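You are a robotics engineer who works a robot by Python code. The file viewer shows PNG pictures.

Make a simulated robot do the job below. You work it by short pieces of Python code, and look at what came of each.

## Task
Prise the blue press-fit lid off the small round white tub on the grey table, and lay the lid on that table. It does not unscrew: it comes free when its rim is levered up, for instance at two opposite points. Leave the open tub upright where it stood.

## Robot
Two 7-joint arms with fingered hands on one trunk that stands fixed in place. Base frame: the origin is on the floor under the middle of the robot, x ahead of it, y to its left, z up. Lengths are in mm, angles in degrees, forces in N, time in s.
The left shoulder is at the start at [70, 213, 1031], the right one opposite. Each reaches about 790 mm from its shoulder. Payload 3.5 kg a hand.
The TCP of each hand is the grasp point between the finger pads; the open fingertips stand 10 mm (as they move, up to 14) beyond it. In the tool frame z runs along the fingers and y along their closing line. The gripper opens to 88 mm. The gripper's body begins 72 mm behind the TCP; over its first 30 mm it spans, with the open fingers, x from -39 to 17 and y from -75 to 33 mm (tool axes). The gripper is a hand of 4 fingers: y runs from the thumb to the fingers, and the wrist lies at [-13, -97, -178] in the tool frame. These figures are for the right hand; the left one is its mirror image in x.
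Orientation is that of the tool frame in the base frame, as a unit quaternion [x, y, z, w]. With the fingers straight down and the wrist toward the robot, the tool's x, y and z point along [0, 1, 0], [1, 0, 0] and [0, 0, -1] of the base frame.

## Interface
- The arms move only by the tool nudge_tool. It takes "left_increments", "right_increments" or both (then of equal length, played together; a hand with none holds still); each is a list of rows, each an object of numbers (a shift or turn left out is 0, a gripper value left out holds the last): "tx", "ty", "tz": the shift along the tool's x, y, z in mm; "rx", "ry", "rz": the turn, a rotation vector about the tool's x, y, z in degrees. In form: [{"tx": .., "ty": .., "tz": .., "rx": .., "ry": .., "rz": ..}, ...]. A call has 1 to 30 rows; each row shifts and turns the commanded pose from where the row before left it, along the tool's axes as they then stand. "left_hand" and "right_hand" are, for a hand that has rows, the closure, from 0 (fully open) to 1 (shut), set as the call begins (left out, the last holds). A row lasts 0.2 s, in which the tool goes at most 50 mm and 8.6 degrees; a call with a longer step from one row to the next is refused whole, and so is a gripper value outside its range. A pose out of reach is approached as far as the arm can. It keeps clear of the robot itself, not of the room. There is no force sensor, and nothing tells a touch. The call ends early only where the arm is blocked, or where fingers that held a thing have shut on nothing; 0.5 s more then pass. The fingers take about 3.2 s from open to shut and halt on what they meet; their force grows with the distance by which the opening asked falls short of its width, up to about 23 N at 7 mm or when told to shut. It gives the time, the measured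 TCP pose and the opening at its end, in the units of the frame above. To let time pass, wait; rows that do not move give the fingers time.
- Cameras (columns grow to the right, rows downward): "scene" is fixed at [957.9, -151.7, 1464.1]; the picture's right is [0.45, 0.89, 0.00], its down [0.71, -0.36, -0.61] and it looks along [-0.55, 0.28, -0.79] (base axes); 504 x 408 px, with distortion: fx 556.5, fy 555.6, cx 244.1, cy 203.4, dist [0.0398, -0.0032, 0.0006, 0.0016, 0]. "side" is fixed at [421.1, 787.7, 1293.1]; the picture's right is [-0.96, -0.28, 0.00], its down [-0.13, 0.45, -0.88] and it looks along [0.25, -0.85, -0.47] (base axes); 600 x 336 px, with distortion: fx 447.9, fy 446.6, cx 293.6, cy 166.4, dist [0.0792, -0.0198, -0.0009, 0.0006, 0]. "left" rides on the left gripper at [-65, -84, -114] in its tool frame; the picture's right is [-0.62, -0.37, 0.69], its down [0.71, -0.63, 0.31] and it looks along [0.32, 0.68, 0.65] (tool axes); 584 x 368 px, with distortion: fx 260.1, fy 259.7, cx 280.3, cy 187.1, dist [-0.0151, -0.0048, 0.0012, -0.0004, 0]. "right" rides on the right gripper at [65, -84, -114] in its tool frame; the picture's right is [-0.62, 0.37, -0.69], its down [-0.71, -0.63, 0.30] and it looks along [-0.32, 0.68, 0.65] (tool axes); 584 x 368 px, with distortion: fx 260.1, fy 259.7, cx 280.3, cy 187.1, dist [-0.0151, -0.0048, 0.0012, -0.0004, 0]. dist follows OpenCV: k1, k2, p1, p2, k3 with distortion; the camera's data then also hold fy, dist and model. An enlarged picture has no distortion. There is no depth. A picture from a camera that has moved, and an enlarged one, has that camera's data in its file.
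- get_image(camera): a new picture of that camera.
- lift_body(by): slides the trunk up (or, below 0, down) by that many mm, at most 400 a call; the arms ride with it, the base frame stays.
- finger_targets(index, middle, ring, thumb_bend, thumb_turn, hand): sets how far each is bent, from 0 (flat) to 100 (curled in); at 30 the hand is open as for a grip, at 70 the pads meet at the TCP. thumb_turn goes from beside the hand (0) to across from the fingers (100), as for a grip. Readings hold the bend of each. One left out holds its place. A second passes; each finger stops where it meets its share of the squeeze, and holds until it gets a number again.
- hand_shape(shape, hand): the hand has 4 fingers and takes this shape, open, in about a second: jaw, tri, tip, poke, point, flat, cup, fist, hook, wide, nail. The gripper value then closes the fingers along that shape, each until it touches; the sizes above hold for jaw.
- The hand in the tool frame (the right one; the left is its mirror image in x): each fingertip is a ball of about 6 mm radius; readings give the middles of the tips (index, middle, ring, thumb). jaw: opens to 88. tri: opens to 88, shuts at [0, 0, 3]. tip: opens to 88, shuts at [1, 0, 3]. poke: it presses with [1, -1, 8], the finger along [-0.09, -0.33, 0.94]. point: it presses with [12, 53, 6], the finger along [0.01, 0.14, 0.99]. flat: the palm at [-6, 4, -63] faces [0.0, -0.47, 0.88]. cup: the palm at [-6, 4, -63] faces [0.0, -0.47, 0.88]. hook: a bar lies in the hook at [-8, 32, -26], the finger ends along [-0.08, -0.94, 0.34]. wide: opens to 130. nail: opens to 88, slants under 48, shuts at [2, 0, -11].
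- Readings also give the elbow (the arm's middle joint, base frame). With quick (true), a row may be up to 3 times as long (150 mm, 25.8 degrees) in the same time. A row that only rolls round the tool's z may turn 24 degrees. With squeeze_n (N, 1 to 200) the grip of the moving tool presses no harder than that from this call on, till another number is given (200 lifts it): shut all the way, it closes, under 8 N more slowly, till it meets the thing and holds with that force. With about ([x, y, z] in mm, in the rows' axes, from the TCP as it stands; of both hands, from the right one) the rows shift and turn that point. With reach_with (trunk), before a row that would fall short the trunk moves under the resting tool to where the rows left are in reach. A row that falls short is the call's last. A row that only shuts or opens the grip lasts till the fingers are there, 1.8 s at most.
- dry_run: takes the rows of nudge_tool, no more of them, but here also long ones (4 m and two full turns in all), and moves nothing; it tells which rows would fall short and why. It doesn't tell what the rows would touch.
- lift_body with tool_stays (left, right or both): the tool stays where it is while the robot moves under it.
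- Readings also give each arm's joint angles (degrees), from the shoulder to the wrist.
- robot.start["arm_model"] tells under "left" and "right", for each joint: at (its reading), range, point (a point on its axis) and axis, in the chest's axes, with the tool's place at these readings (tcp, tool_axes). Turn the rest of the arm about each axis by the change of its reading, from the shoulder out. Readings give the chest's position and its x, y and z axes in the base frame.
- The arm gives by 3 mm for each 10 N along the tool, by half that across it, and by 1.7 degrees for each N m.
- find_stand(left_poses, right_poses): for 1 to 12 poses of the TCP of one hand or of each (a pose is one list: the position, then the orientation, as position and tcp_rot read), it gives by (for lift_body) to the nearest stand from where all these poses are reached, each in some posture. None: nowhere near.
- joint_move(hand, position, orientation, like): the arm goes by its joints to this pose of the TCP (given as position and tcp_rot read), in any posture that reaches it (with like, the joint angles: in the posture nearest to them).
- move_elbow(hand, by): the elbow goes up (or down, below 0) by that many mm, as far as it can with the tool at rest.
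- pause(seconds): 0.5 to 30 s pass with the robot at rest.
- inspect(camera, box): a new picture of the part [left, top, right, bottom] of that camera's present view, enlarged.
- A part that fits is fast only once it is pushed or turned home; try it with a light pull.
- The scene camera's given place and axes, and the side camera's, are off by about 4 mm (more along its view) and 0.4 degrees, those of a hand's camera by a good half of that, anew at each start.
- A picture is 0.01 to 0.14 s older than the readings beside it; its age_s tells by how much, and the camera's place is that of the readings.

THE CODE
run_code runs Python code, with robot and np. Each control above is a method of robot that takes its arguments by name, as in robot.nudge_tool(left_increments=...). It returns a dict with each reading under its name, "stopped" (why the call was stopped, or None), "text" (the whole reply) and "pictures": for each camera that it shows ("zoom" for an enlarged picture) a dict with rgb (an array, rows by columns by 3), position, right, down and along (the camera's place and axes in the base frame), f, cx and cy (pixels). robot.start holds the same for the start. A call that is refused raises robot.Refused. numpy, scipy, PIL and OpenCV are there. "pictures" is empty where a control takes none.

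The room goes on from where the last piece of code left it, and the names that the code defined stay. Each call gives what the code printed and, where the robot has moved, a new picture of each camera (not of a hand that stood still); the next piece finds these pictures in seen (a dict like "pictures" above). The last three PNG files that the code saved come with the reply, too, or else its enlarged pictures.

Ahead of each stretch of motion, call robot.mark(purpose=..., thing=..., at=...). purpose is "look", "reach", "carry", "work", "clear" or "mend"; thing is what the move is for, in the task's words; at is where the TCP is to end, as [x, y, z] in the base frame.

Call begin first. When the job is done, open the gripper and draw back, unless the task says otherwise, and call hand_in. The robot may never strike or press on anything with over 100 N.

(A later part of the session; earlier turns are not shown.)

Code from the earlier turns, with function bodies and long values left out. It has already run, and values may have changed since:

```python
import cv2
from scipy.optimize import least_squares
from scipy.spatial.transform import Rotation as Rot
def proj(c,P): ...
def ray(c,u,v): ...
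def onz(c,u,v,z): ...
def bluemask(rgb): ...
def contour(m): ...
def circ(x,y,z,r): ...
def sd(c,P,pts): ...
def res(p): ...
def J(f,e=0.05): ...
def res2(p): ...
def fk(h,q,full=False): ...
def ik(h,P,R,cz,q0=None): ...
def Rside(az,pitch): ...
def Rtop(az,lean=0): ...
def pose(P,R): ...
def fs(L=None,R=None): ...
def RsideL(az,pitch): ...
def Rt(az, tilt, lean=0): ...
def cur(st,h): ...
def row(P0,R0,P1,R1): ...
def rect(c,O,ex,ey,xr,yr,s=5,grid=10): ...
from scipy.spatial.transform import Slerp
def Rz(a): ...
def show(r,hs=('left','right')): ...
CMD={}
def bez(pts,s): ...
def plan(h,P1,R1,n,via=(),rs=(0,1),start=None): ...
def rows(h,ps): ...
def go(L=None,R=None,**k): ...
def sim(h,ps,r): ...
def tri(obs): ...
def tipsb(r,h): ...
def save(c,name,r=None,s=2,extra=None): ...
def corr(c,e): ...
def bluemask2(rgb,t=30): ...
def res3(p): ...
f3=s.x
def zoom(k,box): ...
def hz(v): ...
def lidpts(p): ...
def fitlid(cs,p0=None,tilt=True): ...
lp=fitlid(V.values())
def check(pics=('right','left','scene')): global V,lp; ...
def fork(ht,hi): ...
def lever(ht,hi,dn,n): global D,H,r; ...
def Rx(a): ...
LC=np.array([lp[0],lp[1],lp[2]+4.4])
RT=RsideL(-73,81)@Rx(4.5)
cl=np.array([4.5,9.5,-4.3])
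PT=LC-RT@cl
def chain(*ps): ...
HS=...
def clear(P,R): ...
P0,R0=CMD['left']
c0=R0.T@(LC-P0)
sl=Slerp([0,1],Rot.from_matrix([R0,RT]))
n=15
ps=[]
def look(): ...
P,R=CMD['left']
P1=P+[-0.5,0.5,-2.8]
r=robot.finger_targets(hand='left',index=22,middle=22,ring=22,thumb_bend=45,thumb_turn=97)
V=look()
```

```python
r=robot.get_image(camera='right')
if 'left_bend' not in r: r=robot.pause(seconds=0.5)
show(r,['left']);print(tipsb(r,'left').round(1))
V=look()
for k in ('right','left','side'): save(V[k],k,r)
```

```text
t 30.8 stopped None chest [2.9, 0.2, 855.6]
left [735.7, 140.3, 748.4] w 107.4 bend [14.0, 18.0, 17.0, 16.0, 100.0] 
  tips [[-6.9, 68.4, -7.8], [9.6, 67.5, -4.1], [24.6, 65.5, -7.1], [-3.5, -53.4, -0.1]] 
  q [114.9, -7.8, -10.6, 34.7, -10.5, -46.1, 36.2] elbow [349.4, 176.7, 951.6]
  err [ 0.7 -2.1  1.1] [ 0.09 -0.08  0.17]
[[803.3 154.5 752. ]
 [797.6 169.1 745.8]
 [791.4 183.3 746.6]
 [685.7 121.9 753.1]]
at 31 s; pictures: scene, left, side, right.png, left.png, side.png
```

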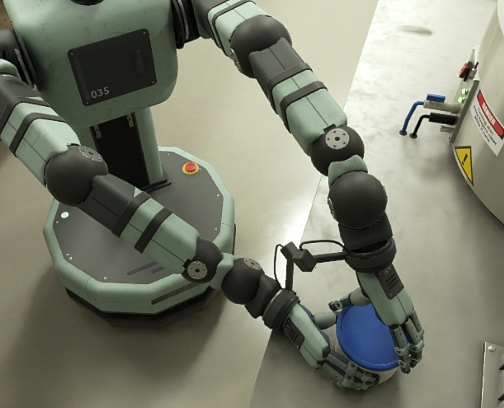

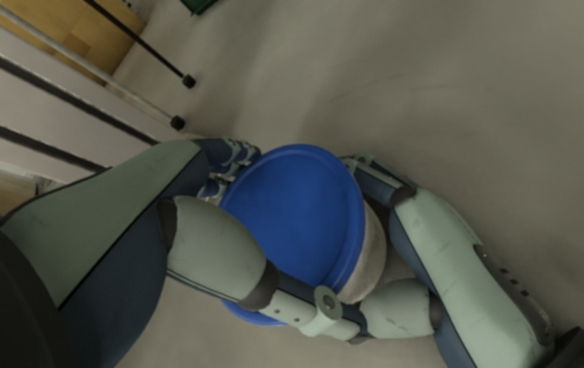

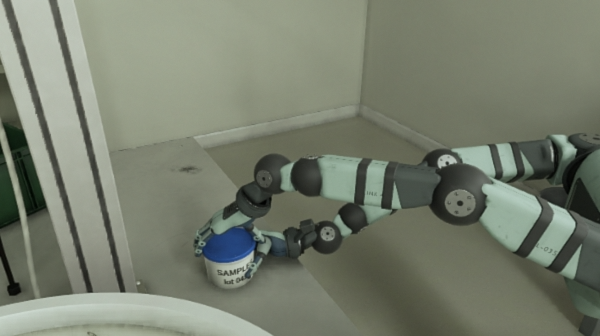

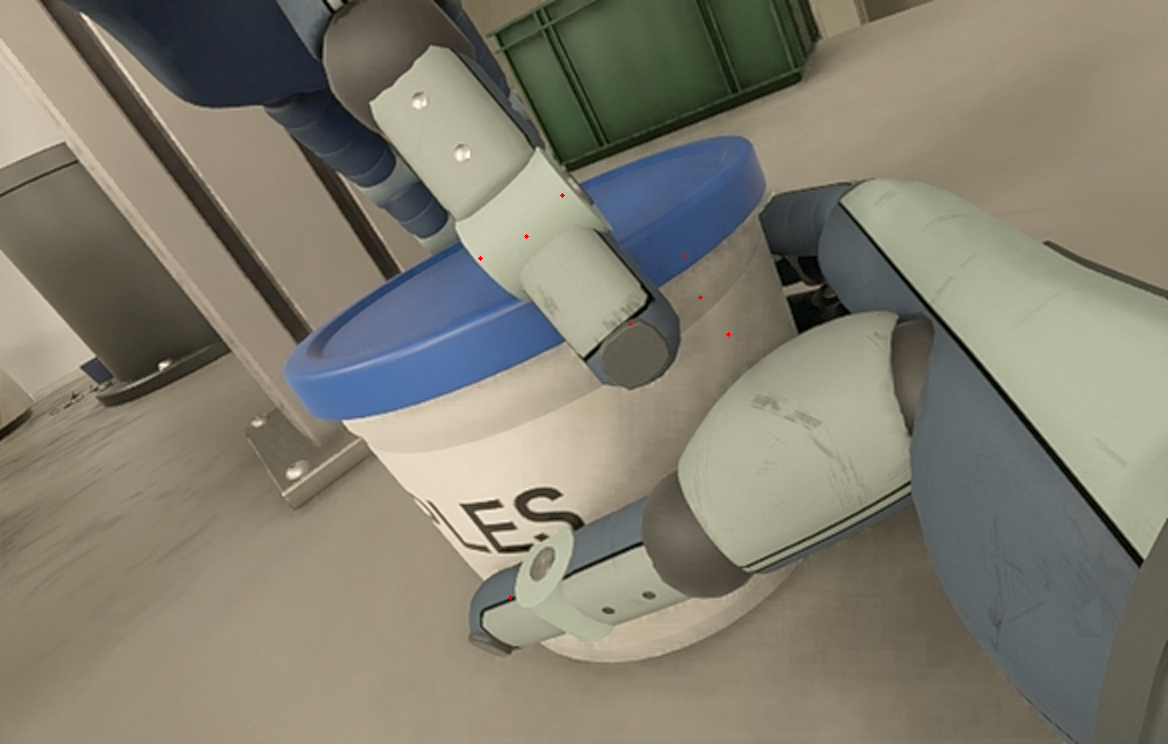

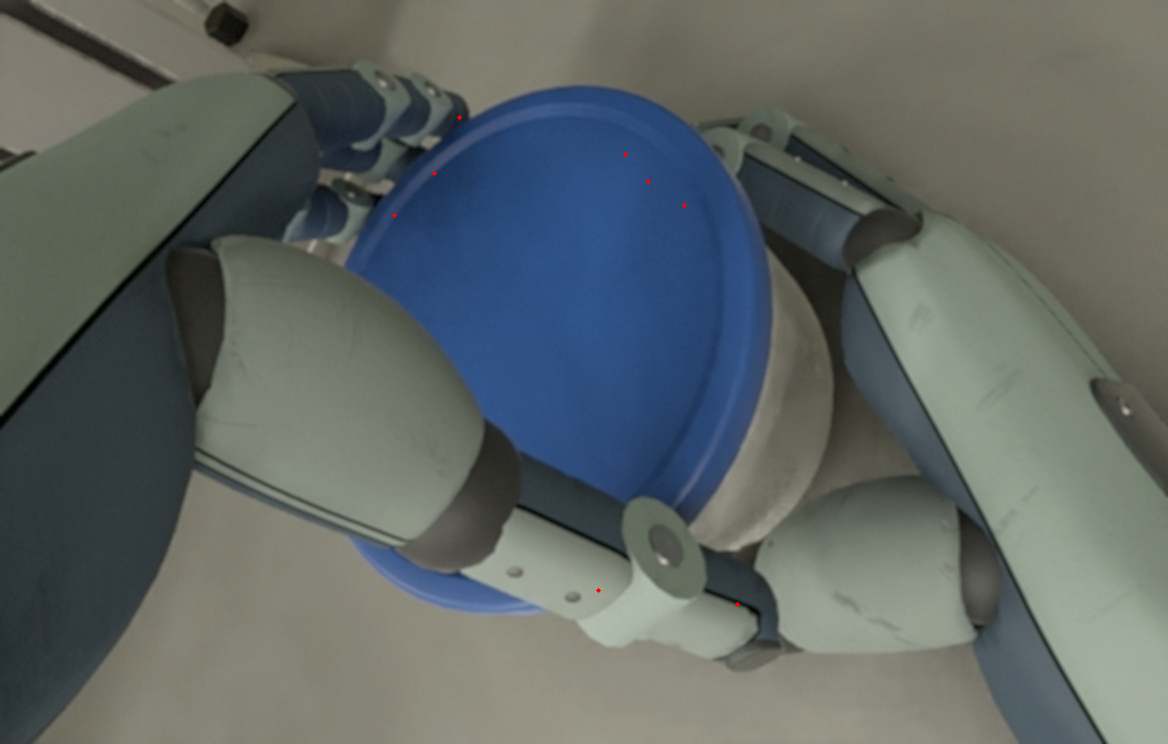

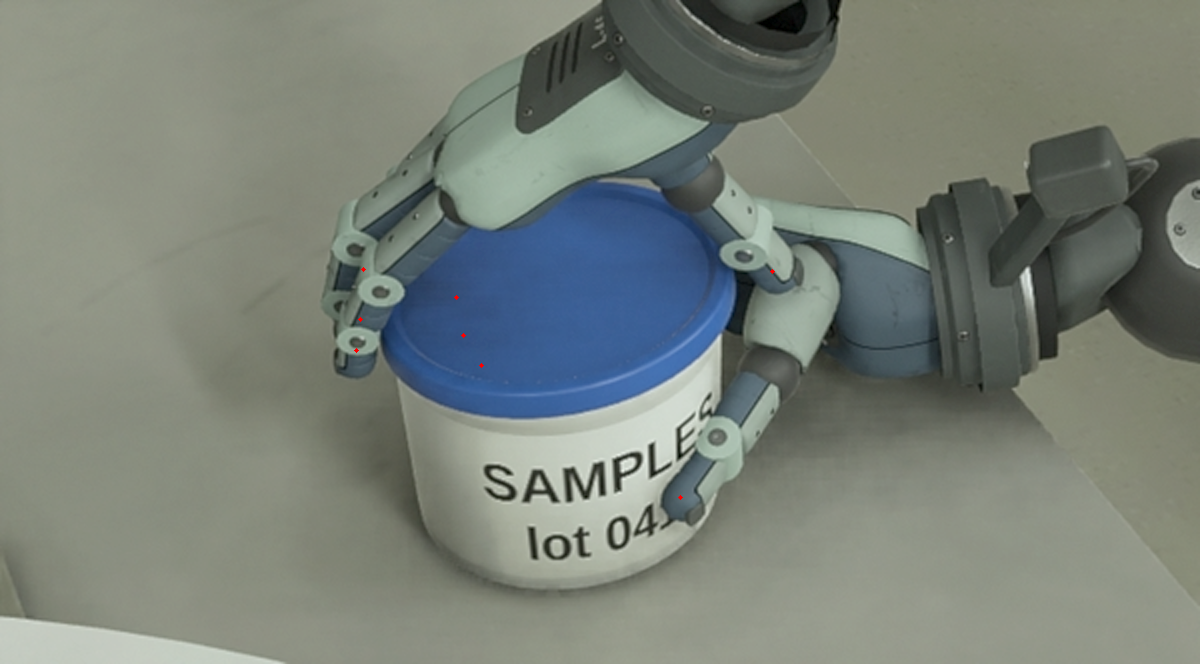

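```python
P,R=CMD['left'];P1=P+[-1,0,17]
robot.mark(purpose='carry',thing='blue lid',at=[float(v) for v in P1])
r=go(L=plan('left',P1,R,5));show(r,['left']);print(tipsb(r,'left').round(1))
def look():
    return dict(right=zoom('right',[60,50,420,368]),left=zoom('left',[160,115,440,368]),scene=zoom('scene',[305,270,445,408]),side=zoom('side',[170,195,300,295]))
def fitlid(cs,p0):
    ob=[]
    for c in cs:
        g=c['rgb'].astype(int);m=((g[...,2]-g[...,0])>38)&(g[...,2]>1.38*g[...,1])
        m=cv2.morphologyEx(m.astype(np.uint8),cv2.MORPH_OPEN,np.ones((3,3)))
        q=np.concatenate([k[:,0] for k in cv2.findContours(m,cv2.RETR_EXTERNAL,cv2.CHAIN_APPROX_NONE)[0] if len(k)>60]).astype(float)
        ob.append((c,q[::10]))
    f=lambda p:np.concatenate([sd(c,lidpts(p),q)-0.6 for c,q in ob])
    p=np.array(p0,float)
    for fs_ in (5,1.2): p=least_squares(f,p,jac=J(f),loss='cauchy',f_scale=fs_).x
    return p
V=look();lp=fitlid(V.values(),[741,149,765,0,3]);print(lp.round(1).tolist())
for k in ('right','left','side'): save(V[k],k,r,extra=lidpts(lp)[::4])
```

```text
t 32.3 stopped None chest [2.9, 0.2, 855.6]
left [736.2, 141.3, 766.0] w 103.8 bend [16.0, 19.0, 20.0, 27.0, 96.0] 
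  tips [[-7.0, 65.5, -6.9], [7.9, 66.2, -1.4], [23.7, 63.3, -5.5], [-1.7, -52.1, 1.0]] 
  q [115.7, -7.5, -10.1, 32.9, -10.6, -48.8, 36.1] elbow [349.4, 178.5, 957.0]
  err [ 2.2 -1.1  1.7] [0.16 0.01 0.16]
[[801.1 154.4 768.8]
 [797.2 167.7 761.1]
 [790.  182.5 762.9]
 [686.9 124.8 769.3]]
[739.9, 147.4, 749.8, 3.7, -4.4]
at 32 s; pictures: scene, left, side, right.png, left.png, side.png
```

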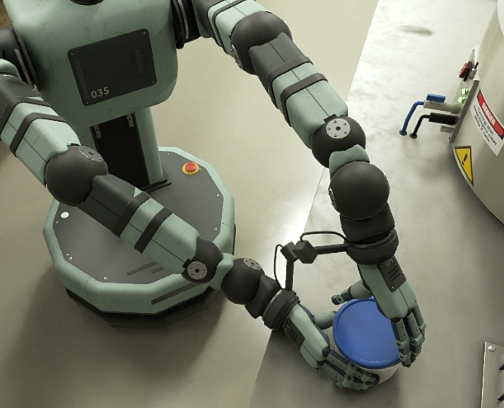

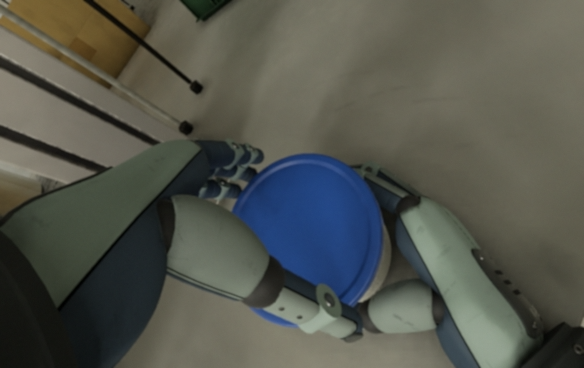

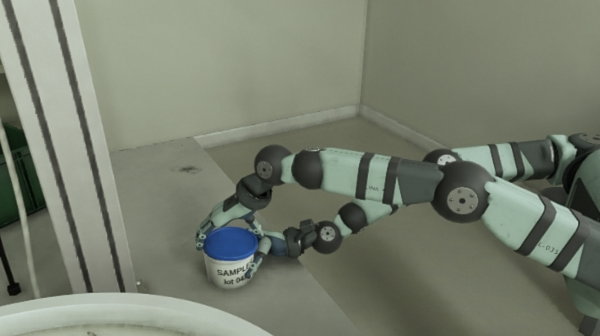

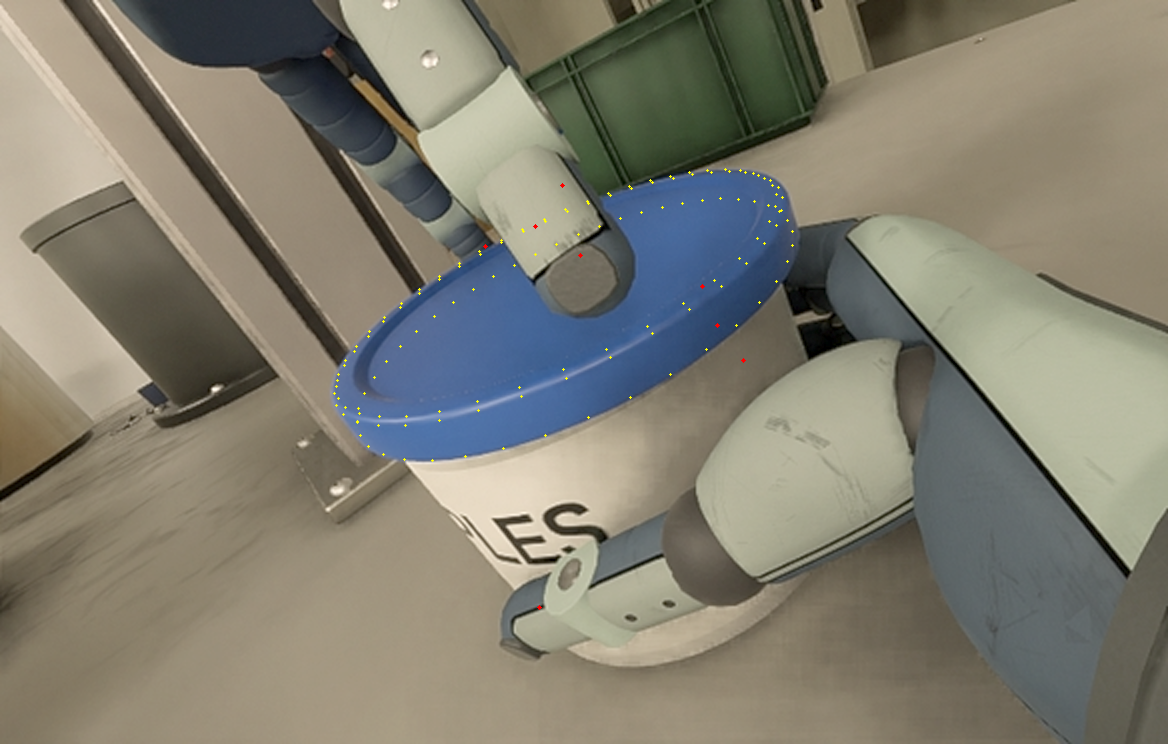

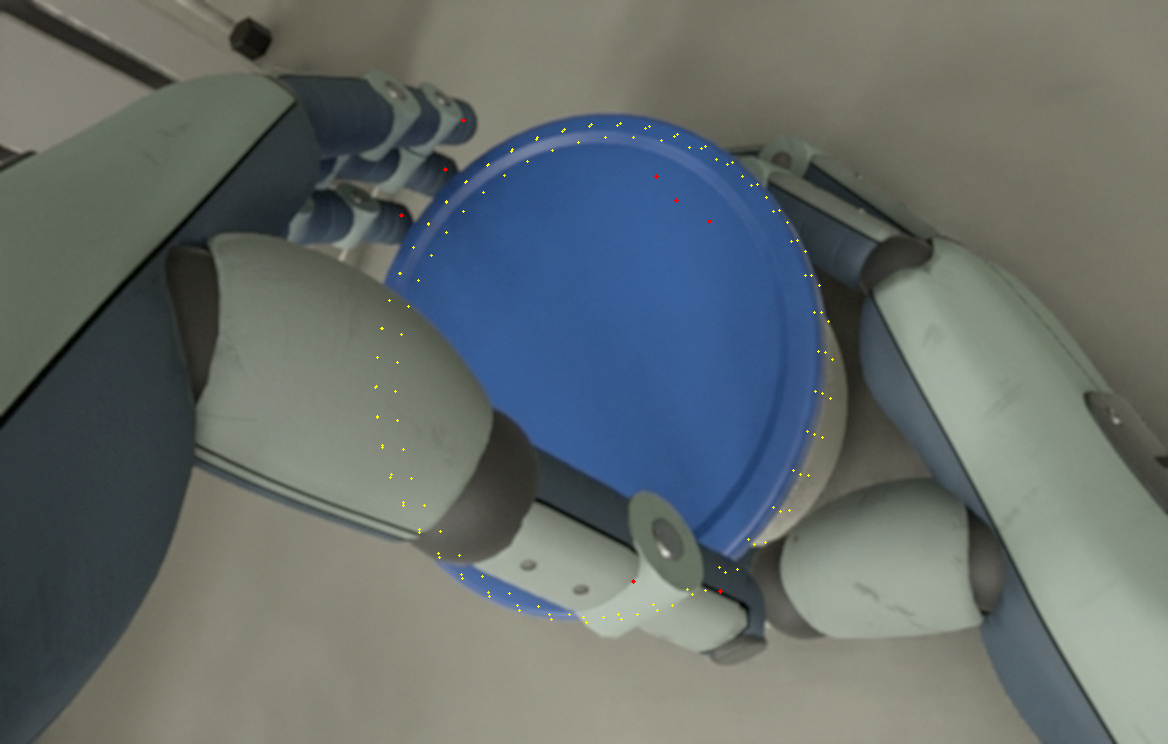

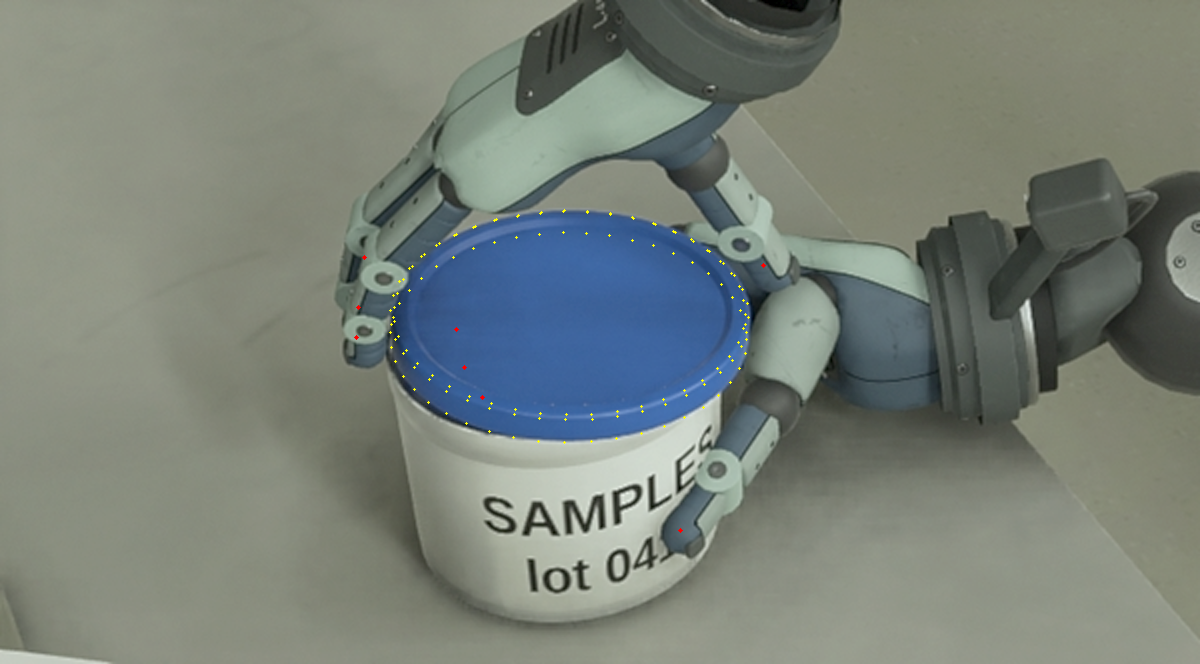

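```python
print(robot.get_image(camera='left')['text'])
a=zoom('side',[185,200,275,262]);b=zoom('left',[230,240,400,350]);c=zoom('scene',[320,275,440,385])
save(a,'a',r);save(b,'b',r);save(c,'c',r)
```

```text
taken
at 32 s; pictures: a.png, b.png, c.png
```

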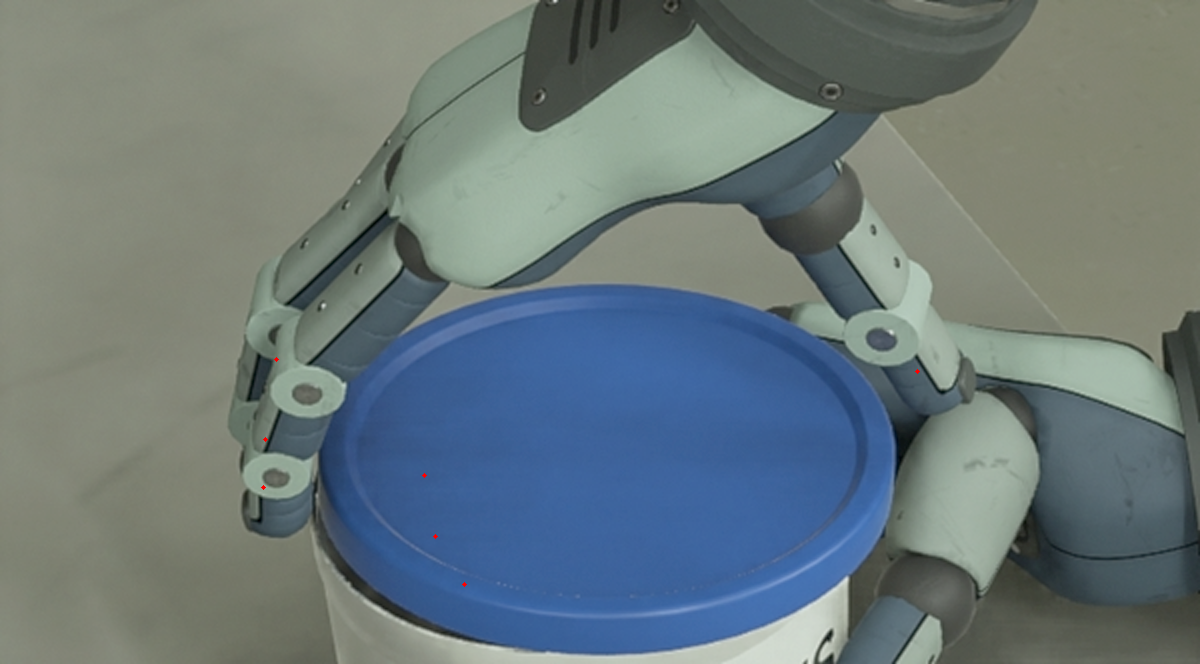

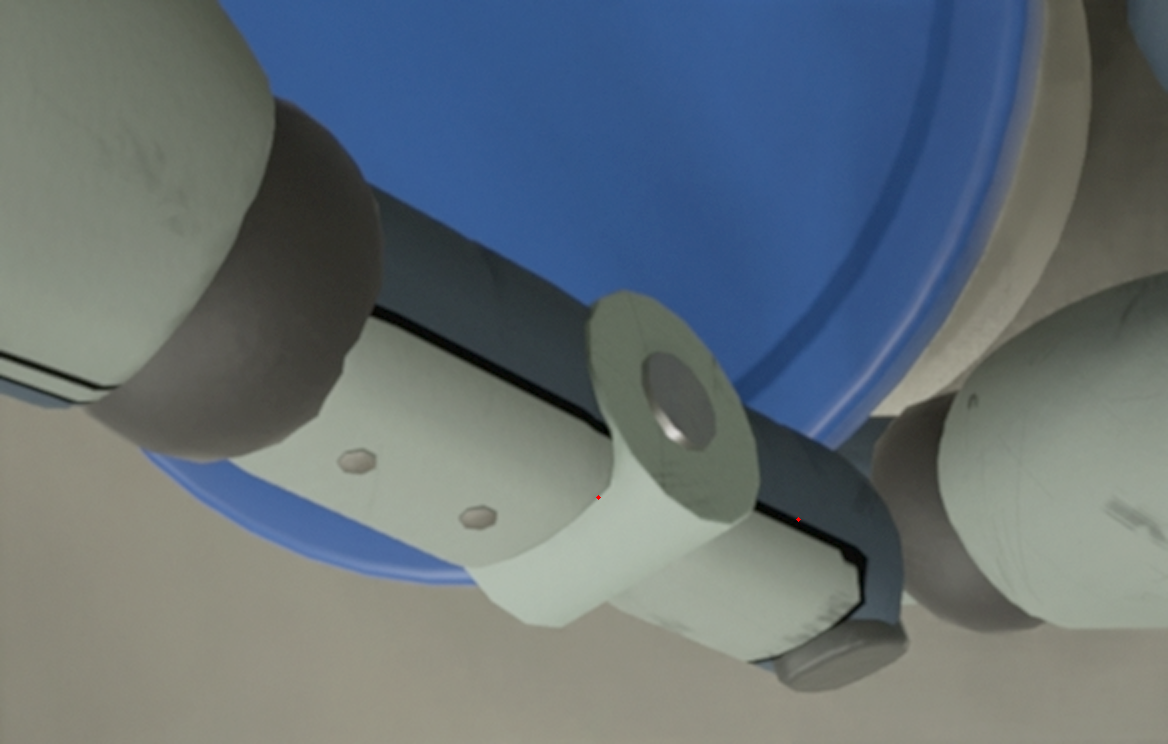

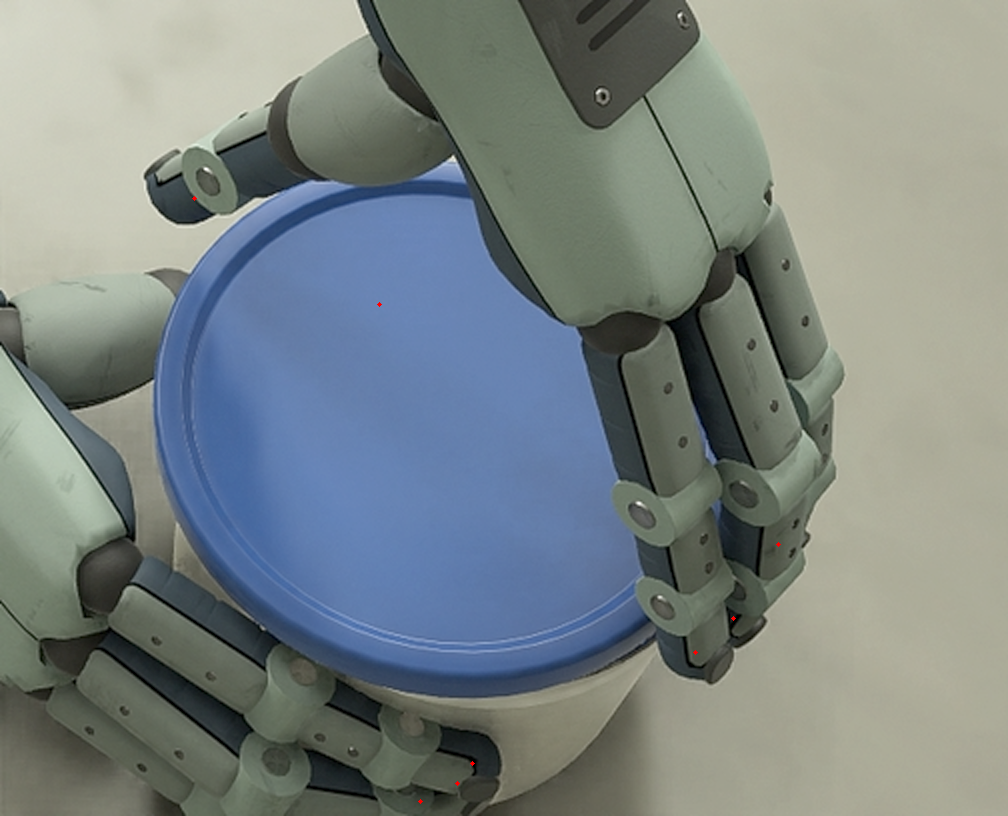

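```python
def recam(c,r,h,bias):
    P,R=cur(r,h);P1,R1=CMD[h];Q=R1@R.T;d=dict(c)
    d['position']=P1+bias+Q@(c['position']-P)
    for k in('right','down','along'):d[k]=Q@c[k]
    return d
bL=np.array([0.5,-1.2,0.6])
cL=recam(V['left'],r,'left',bL)
print(fitlid([V['right'],a,c],lp).round(1).tolist())
lp=fitlid([V['right'],a,c,cL],lp);print(lp.round(1).tolist())
RLid=Rot.from_rotvec(np.radians([lp[3],lp[4],0])).as_matrix()
top=lp[:3]+RLid[:,2]*f3[3]
RG=RLid@Rtop(17)@Rx(-1.0)
PG=top-RG@np.array([4.5,0.5,-8.4])-bL
tp=np.array([[-5,57,-3.5],[9,58,-1.5],[23,56,-3.2],[0,-59,-3.2]])
print(PG,CMD['left'][0],((PG+bL+tp@RG.T-top)@RLid).round(1))
pg=plan('left',PG,RG,7,via=[PG+[0,0,22]],rs=(0,0.8));sim('left',pg,r)
print(robot.dry_run(left_increments=rows('left',pg))['text'])
save(cL,'a',None,extra=lidpts(lp)[::4]);save(c,'c',None,extra=lidpts(lp)[::4])
```

```text
[739.3, 147.3, 749.8, 3.8, -4.1]
[739.5, 147.5, 750.0, 3.8, -4.2]
[739.96665395 144.2645541  749.5324406 ] [734.02369816 142.42776203 764.30926655] [[ 56.9   7.5  -3.9]
 [ 53.8  21.1  -5.9]
 [ 47.7  33.9  -4.2]
 [-55.5 -21.7  -6.2]]
[114.  -8. -11.  31. -10. -49.  36.] 0.0 elb [348. 178. 952.] j5 [571. 167. 956.] tipR 58.0 z 762.0
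[115. -10. -13.  33.  -9. -47.  35.] 0.0 elb [346. 170. 956.] j5 [569. 158. 956.] tipR 59.0 z 765.0
[116. -12. -15.  36.  -8. -45.  35.] 0.0 elb [343. 159. 959.] j5 [566. 146. 954.] tipR 57.0 z 764.0
[117. -15. -18.  39.  -6. -42.  35.] 0.0 elb [339. 147. 961.] j5 [562. 134. 949.] tipR 56.0 z 758.0
[117. -17. -20.  42.  -4. -39.  35.] 0.0 elb [336. 135. 961.] j5 [558. 122. 942.] tipR 55.0 z 752.0
[117. -18. -20.  42.  -4. -38.  35.] 0.0 elb [336. 133. 960.] j5 [558. 120. 937.] tipR 55.0 z 746.0
[116. -18. -20.  43.  -3. -38.  35.] 0.0 elb [336. 133. 958.] j5 [558. 120. 934.] tipR 55.0 z 743.0
every row is in reach
left fingertips at the last pose, as now bent (base frame): [[804.0, 155.0, 764.0], [800.0, 170.0, 758.0], [792.0, 184.0, 763.0], [691.0, 126.0, 743.0]]
at 32 s; pictures: scene, side, a.png, c.png
```

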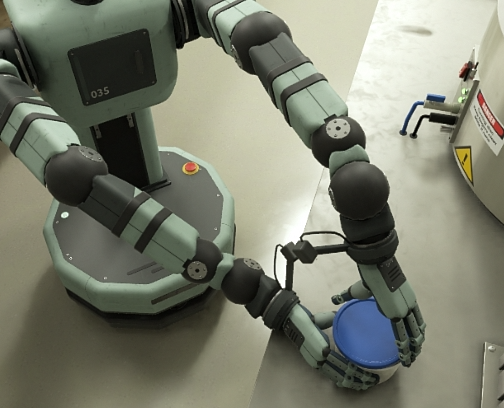

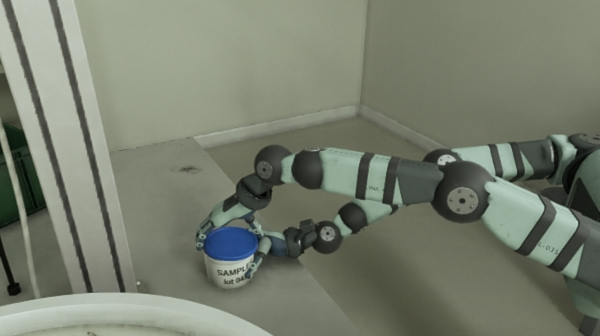

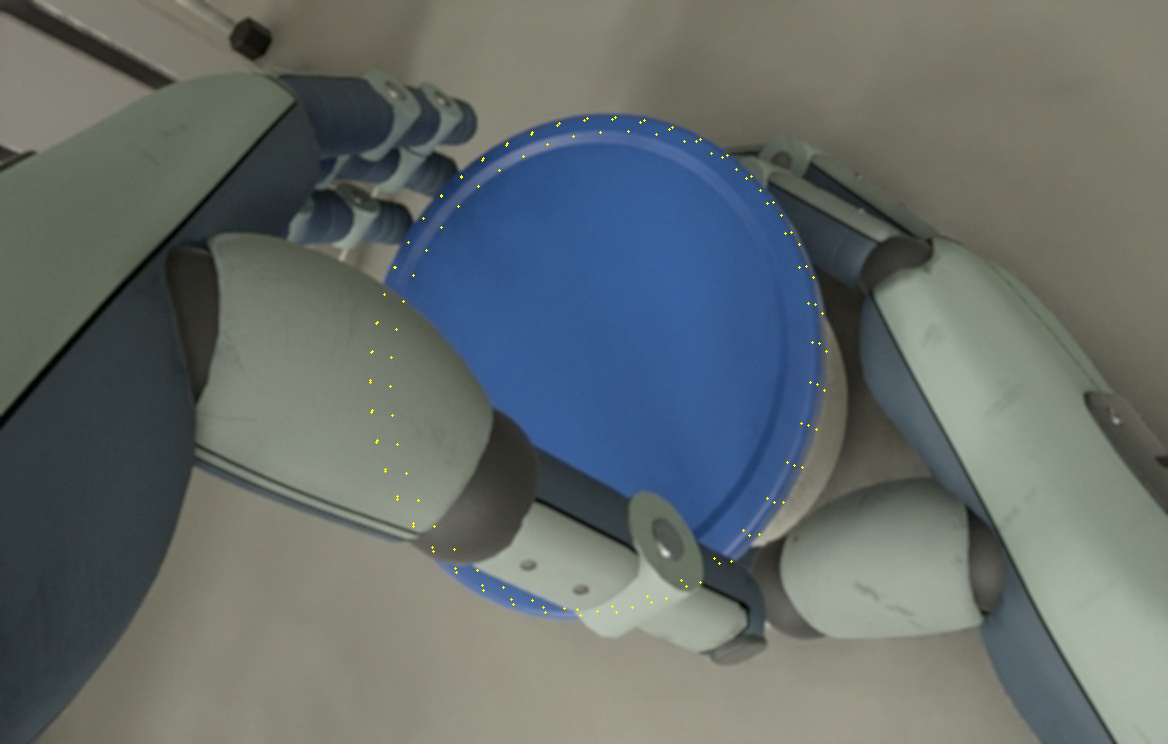

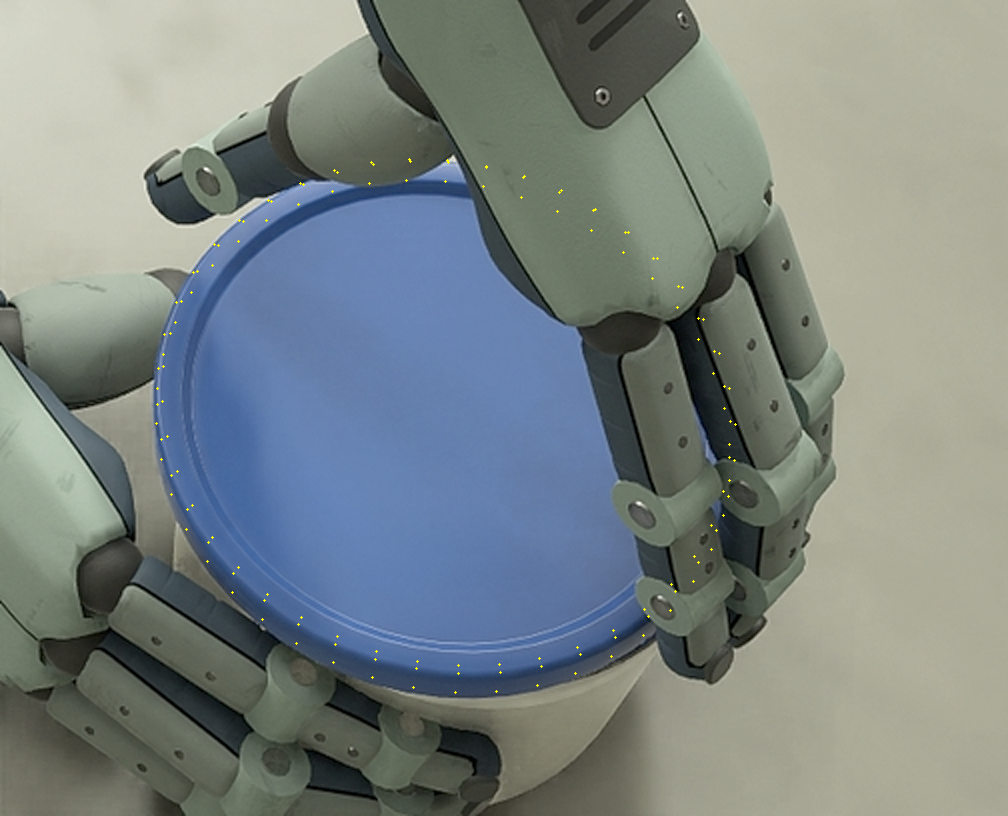

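```python
PG=top-RG@np.array([4.5,0.5,-9.0])-bL
pg=plan('left',PG,RG,7,via=[PG+[0,0,20]],rs=(0,0.9))
robot.mark(purpose='mend',thing='blue lid',at=[float(v) for v in PG])
r=go(L=pg,left_hand=0.07,squeeze_n=10);show(r,['left']);print(((tipsb(r,'left')-top)@RLid).round(1))
V=look();lp2=fitlid(V.values(),lp);print(lp2.round(1).tolist())
save(V['right'],'a',r);save(V['left'],'b',r,extra=lidpts(lp)[::4]);save(zoom('side',[185,205,275,267]),'c',r)
```

```text
t 34.0 stopped None chest [3.1, 0.4, 855.5]
left [740.1, 142.5, 750.3] w 121.7 bend [17.0, 19.0, 16.0, 0.0, 100.0] 
  tips [[-5.3, 65.3, -8.4], [8.8, 66.2, -6.9], [22.4, 67.5, -11.4], [0.2, -67.0, -8.9]] 
  q [117.9, -18.4, -20.2, 44.7, -3.6, -36.9, 34.9] elbow [332.0, 127.9, 965.4]
  err [ 0.1 -1.8  1.4] [ 0.24  0.27 -0.01]
[[ 64.5   8.9   1.1]
 [ 61.3  22.7  -0.3]
 [ 58.5  36.    4.3]
 [-63.6 -24.4  -0.2]]
[739.0, 146.8, 750.0, 3.7, -4.2]
at 34 s; pictures: scene, left, side, a.png, b.png, c.png
```

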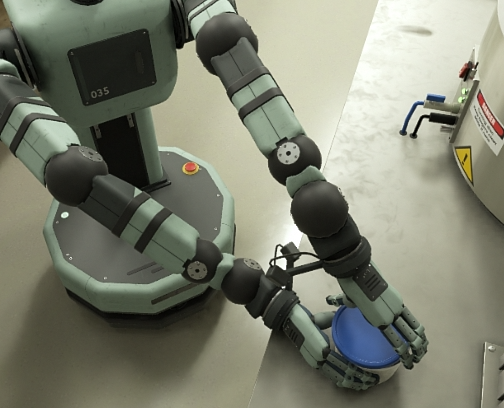

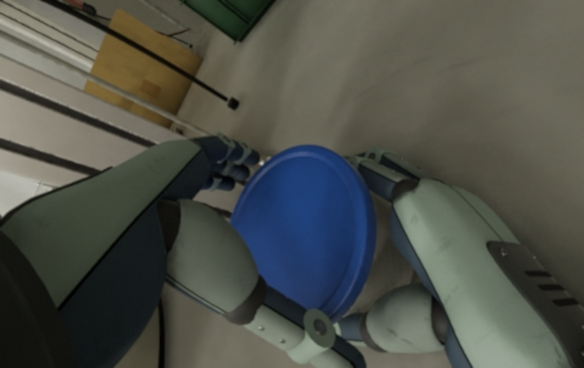

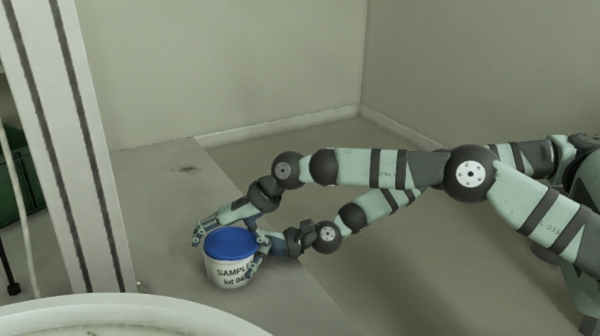

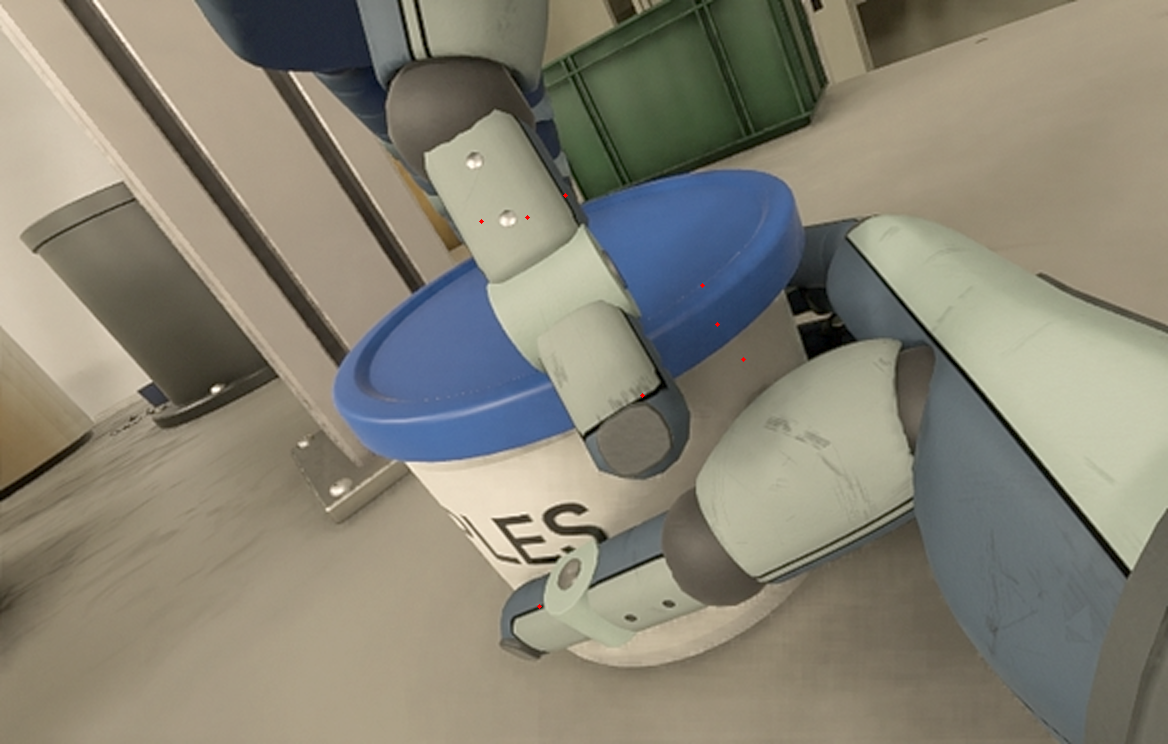

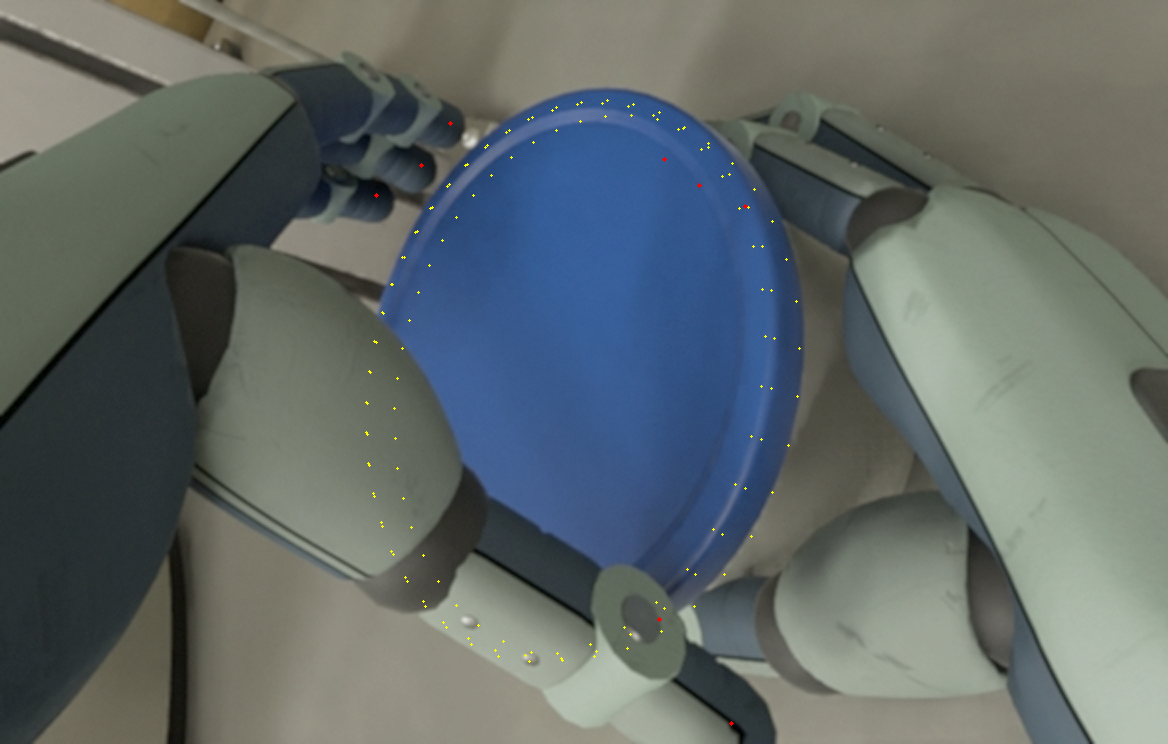

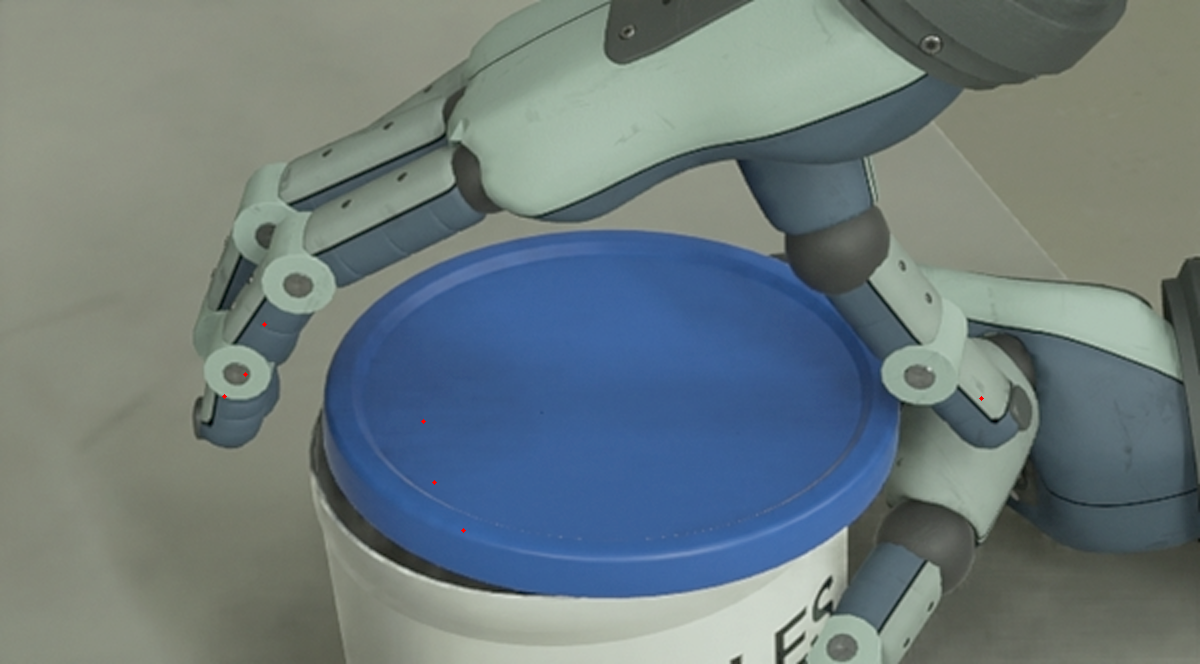

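```python
r=robot.nudge_tool(left_increments=[{}],left_hand=1.0,squeeze_n=10);show(r,['left'])
V=look();lp=fitlid(V.values(),lp2);print(lp.round(1).tolist())
def rel():
    Q=Rot.from_rotvec(np.radians([lp[3],lp[4],0])).as_matrix();d=(tipsb(r,'left')-lp[:3])@Q
    print('tips radius',np.hypot(d[:,0],d[:,1]).round(1),'height over lid bottom',d[:,2].round(1))
rel()
save(V['right'],'a',r);save(V['left'],'b',r);save(zoom('side',[185,205,275,267]),'c',r)
```

```text
t 35.7 stopped None chest [2.8, 0.4, 855.5]
left [739.7, 143.6, 751.3] w 101.4 bend [25.0, 26.0, 28.0, 2.0, 99.0] 
  tips [[-5.1, 57.0, -2.2], [9.6, 56.0, -0.7], [23.5, 53.2, -1.1], [0.5, -58.2, -2.7]] 
  q [117.8, -18.3, -20.2, 44.3, -3.6, -37.1, 34.8] elbow [333.5, 129.9, 961.9]
  err [-0.3 -0.7  2.4] [ 0.19  0.02 -0.11]
[738.5, 146.5, 750.1, 3.1, -3.4]
tips radius [57.9 56.7 57.3 57.9] height over lid bottom [5.4 4.1 4.5 1.9]
at 36 s; pictures: scene, left, side, a.png, b.png, c.png
```

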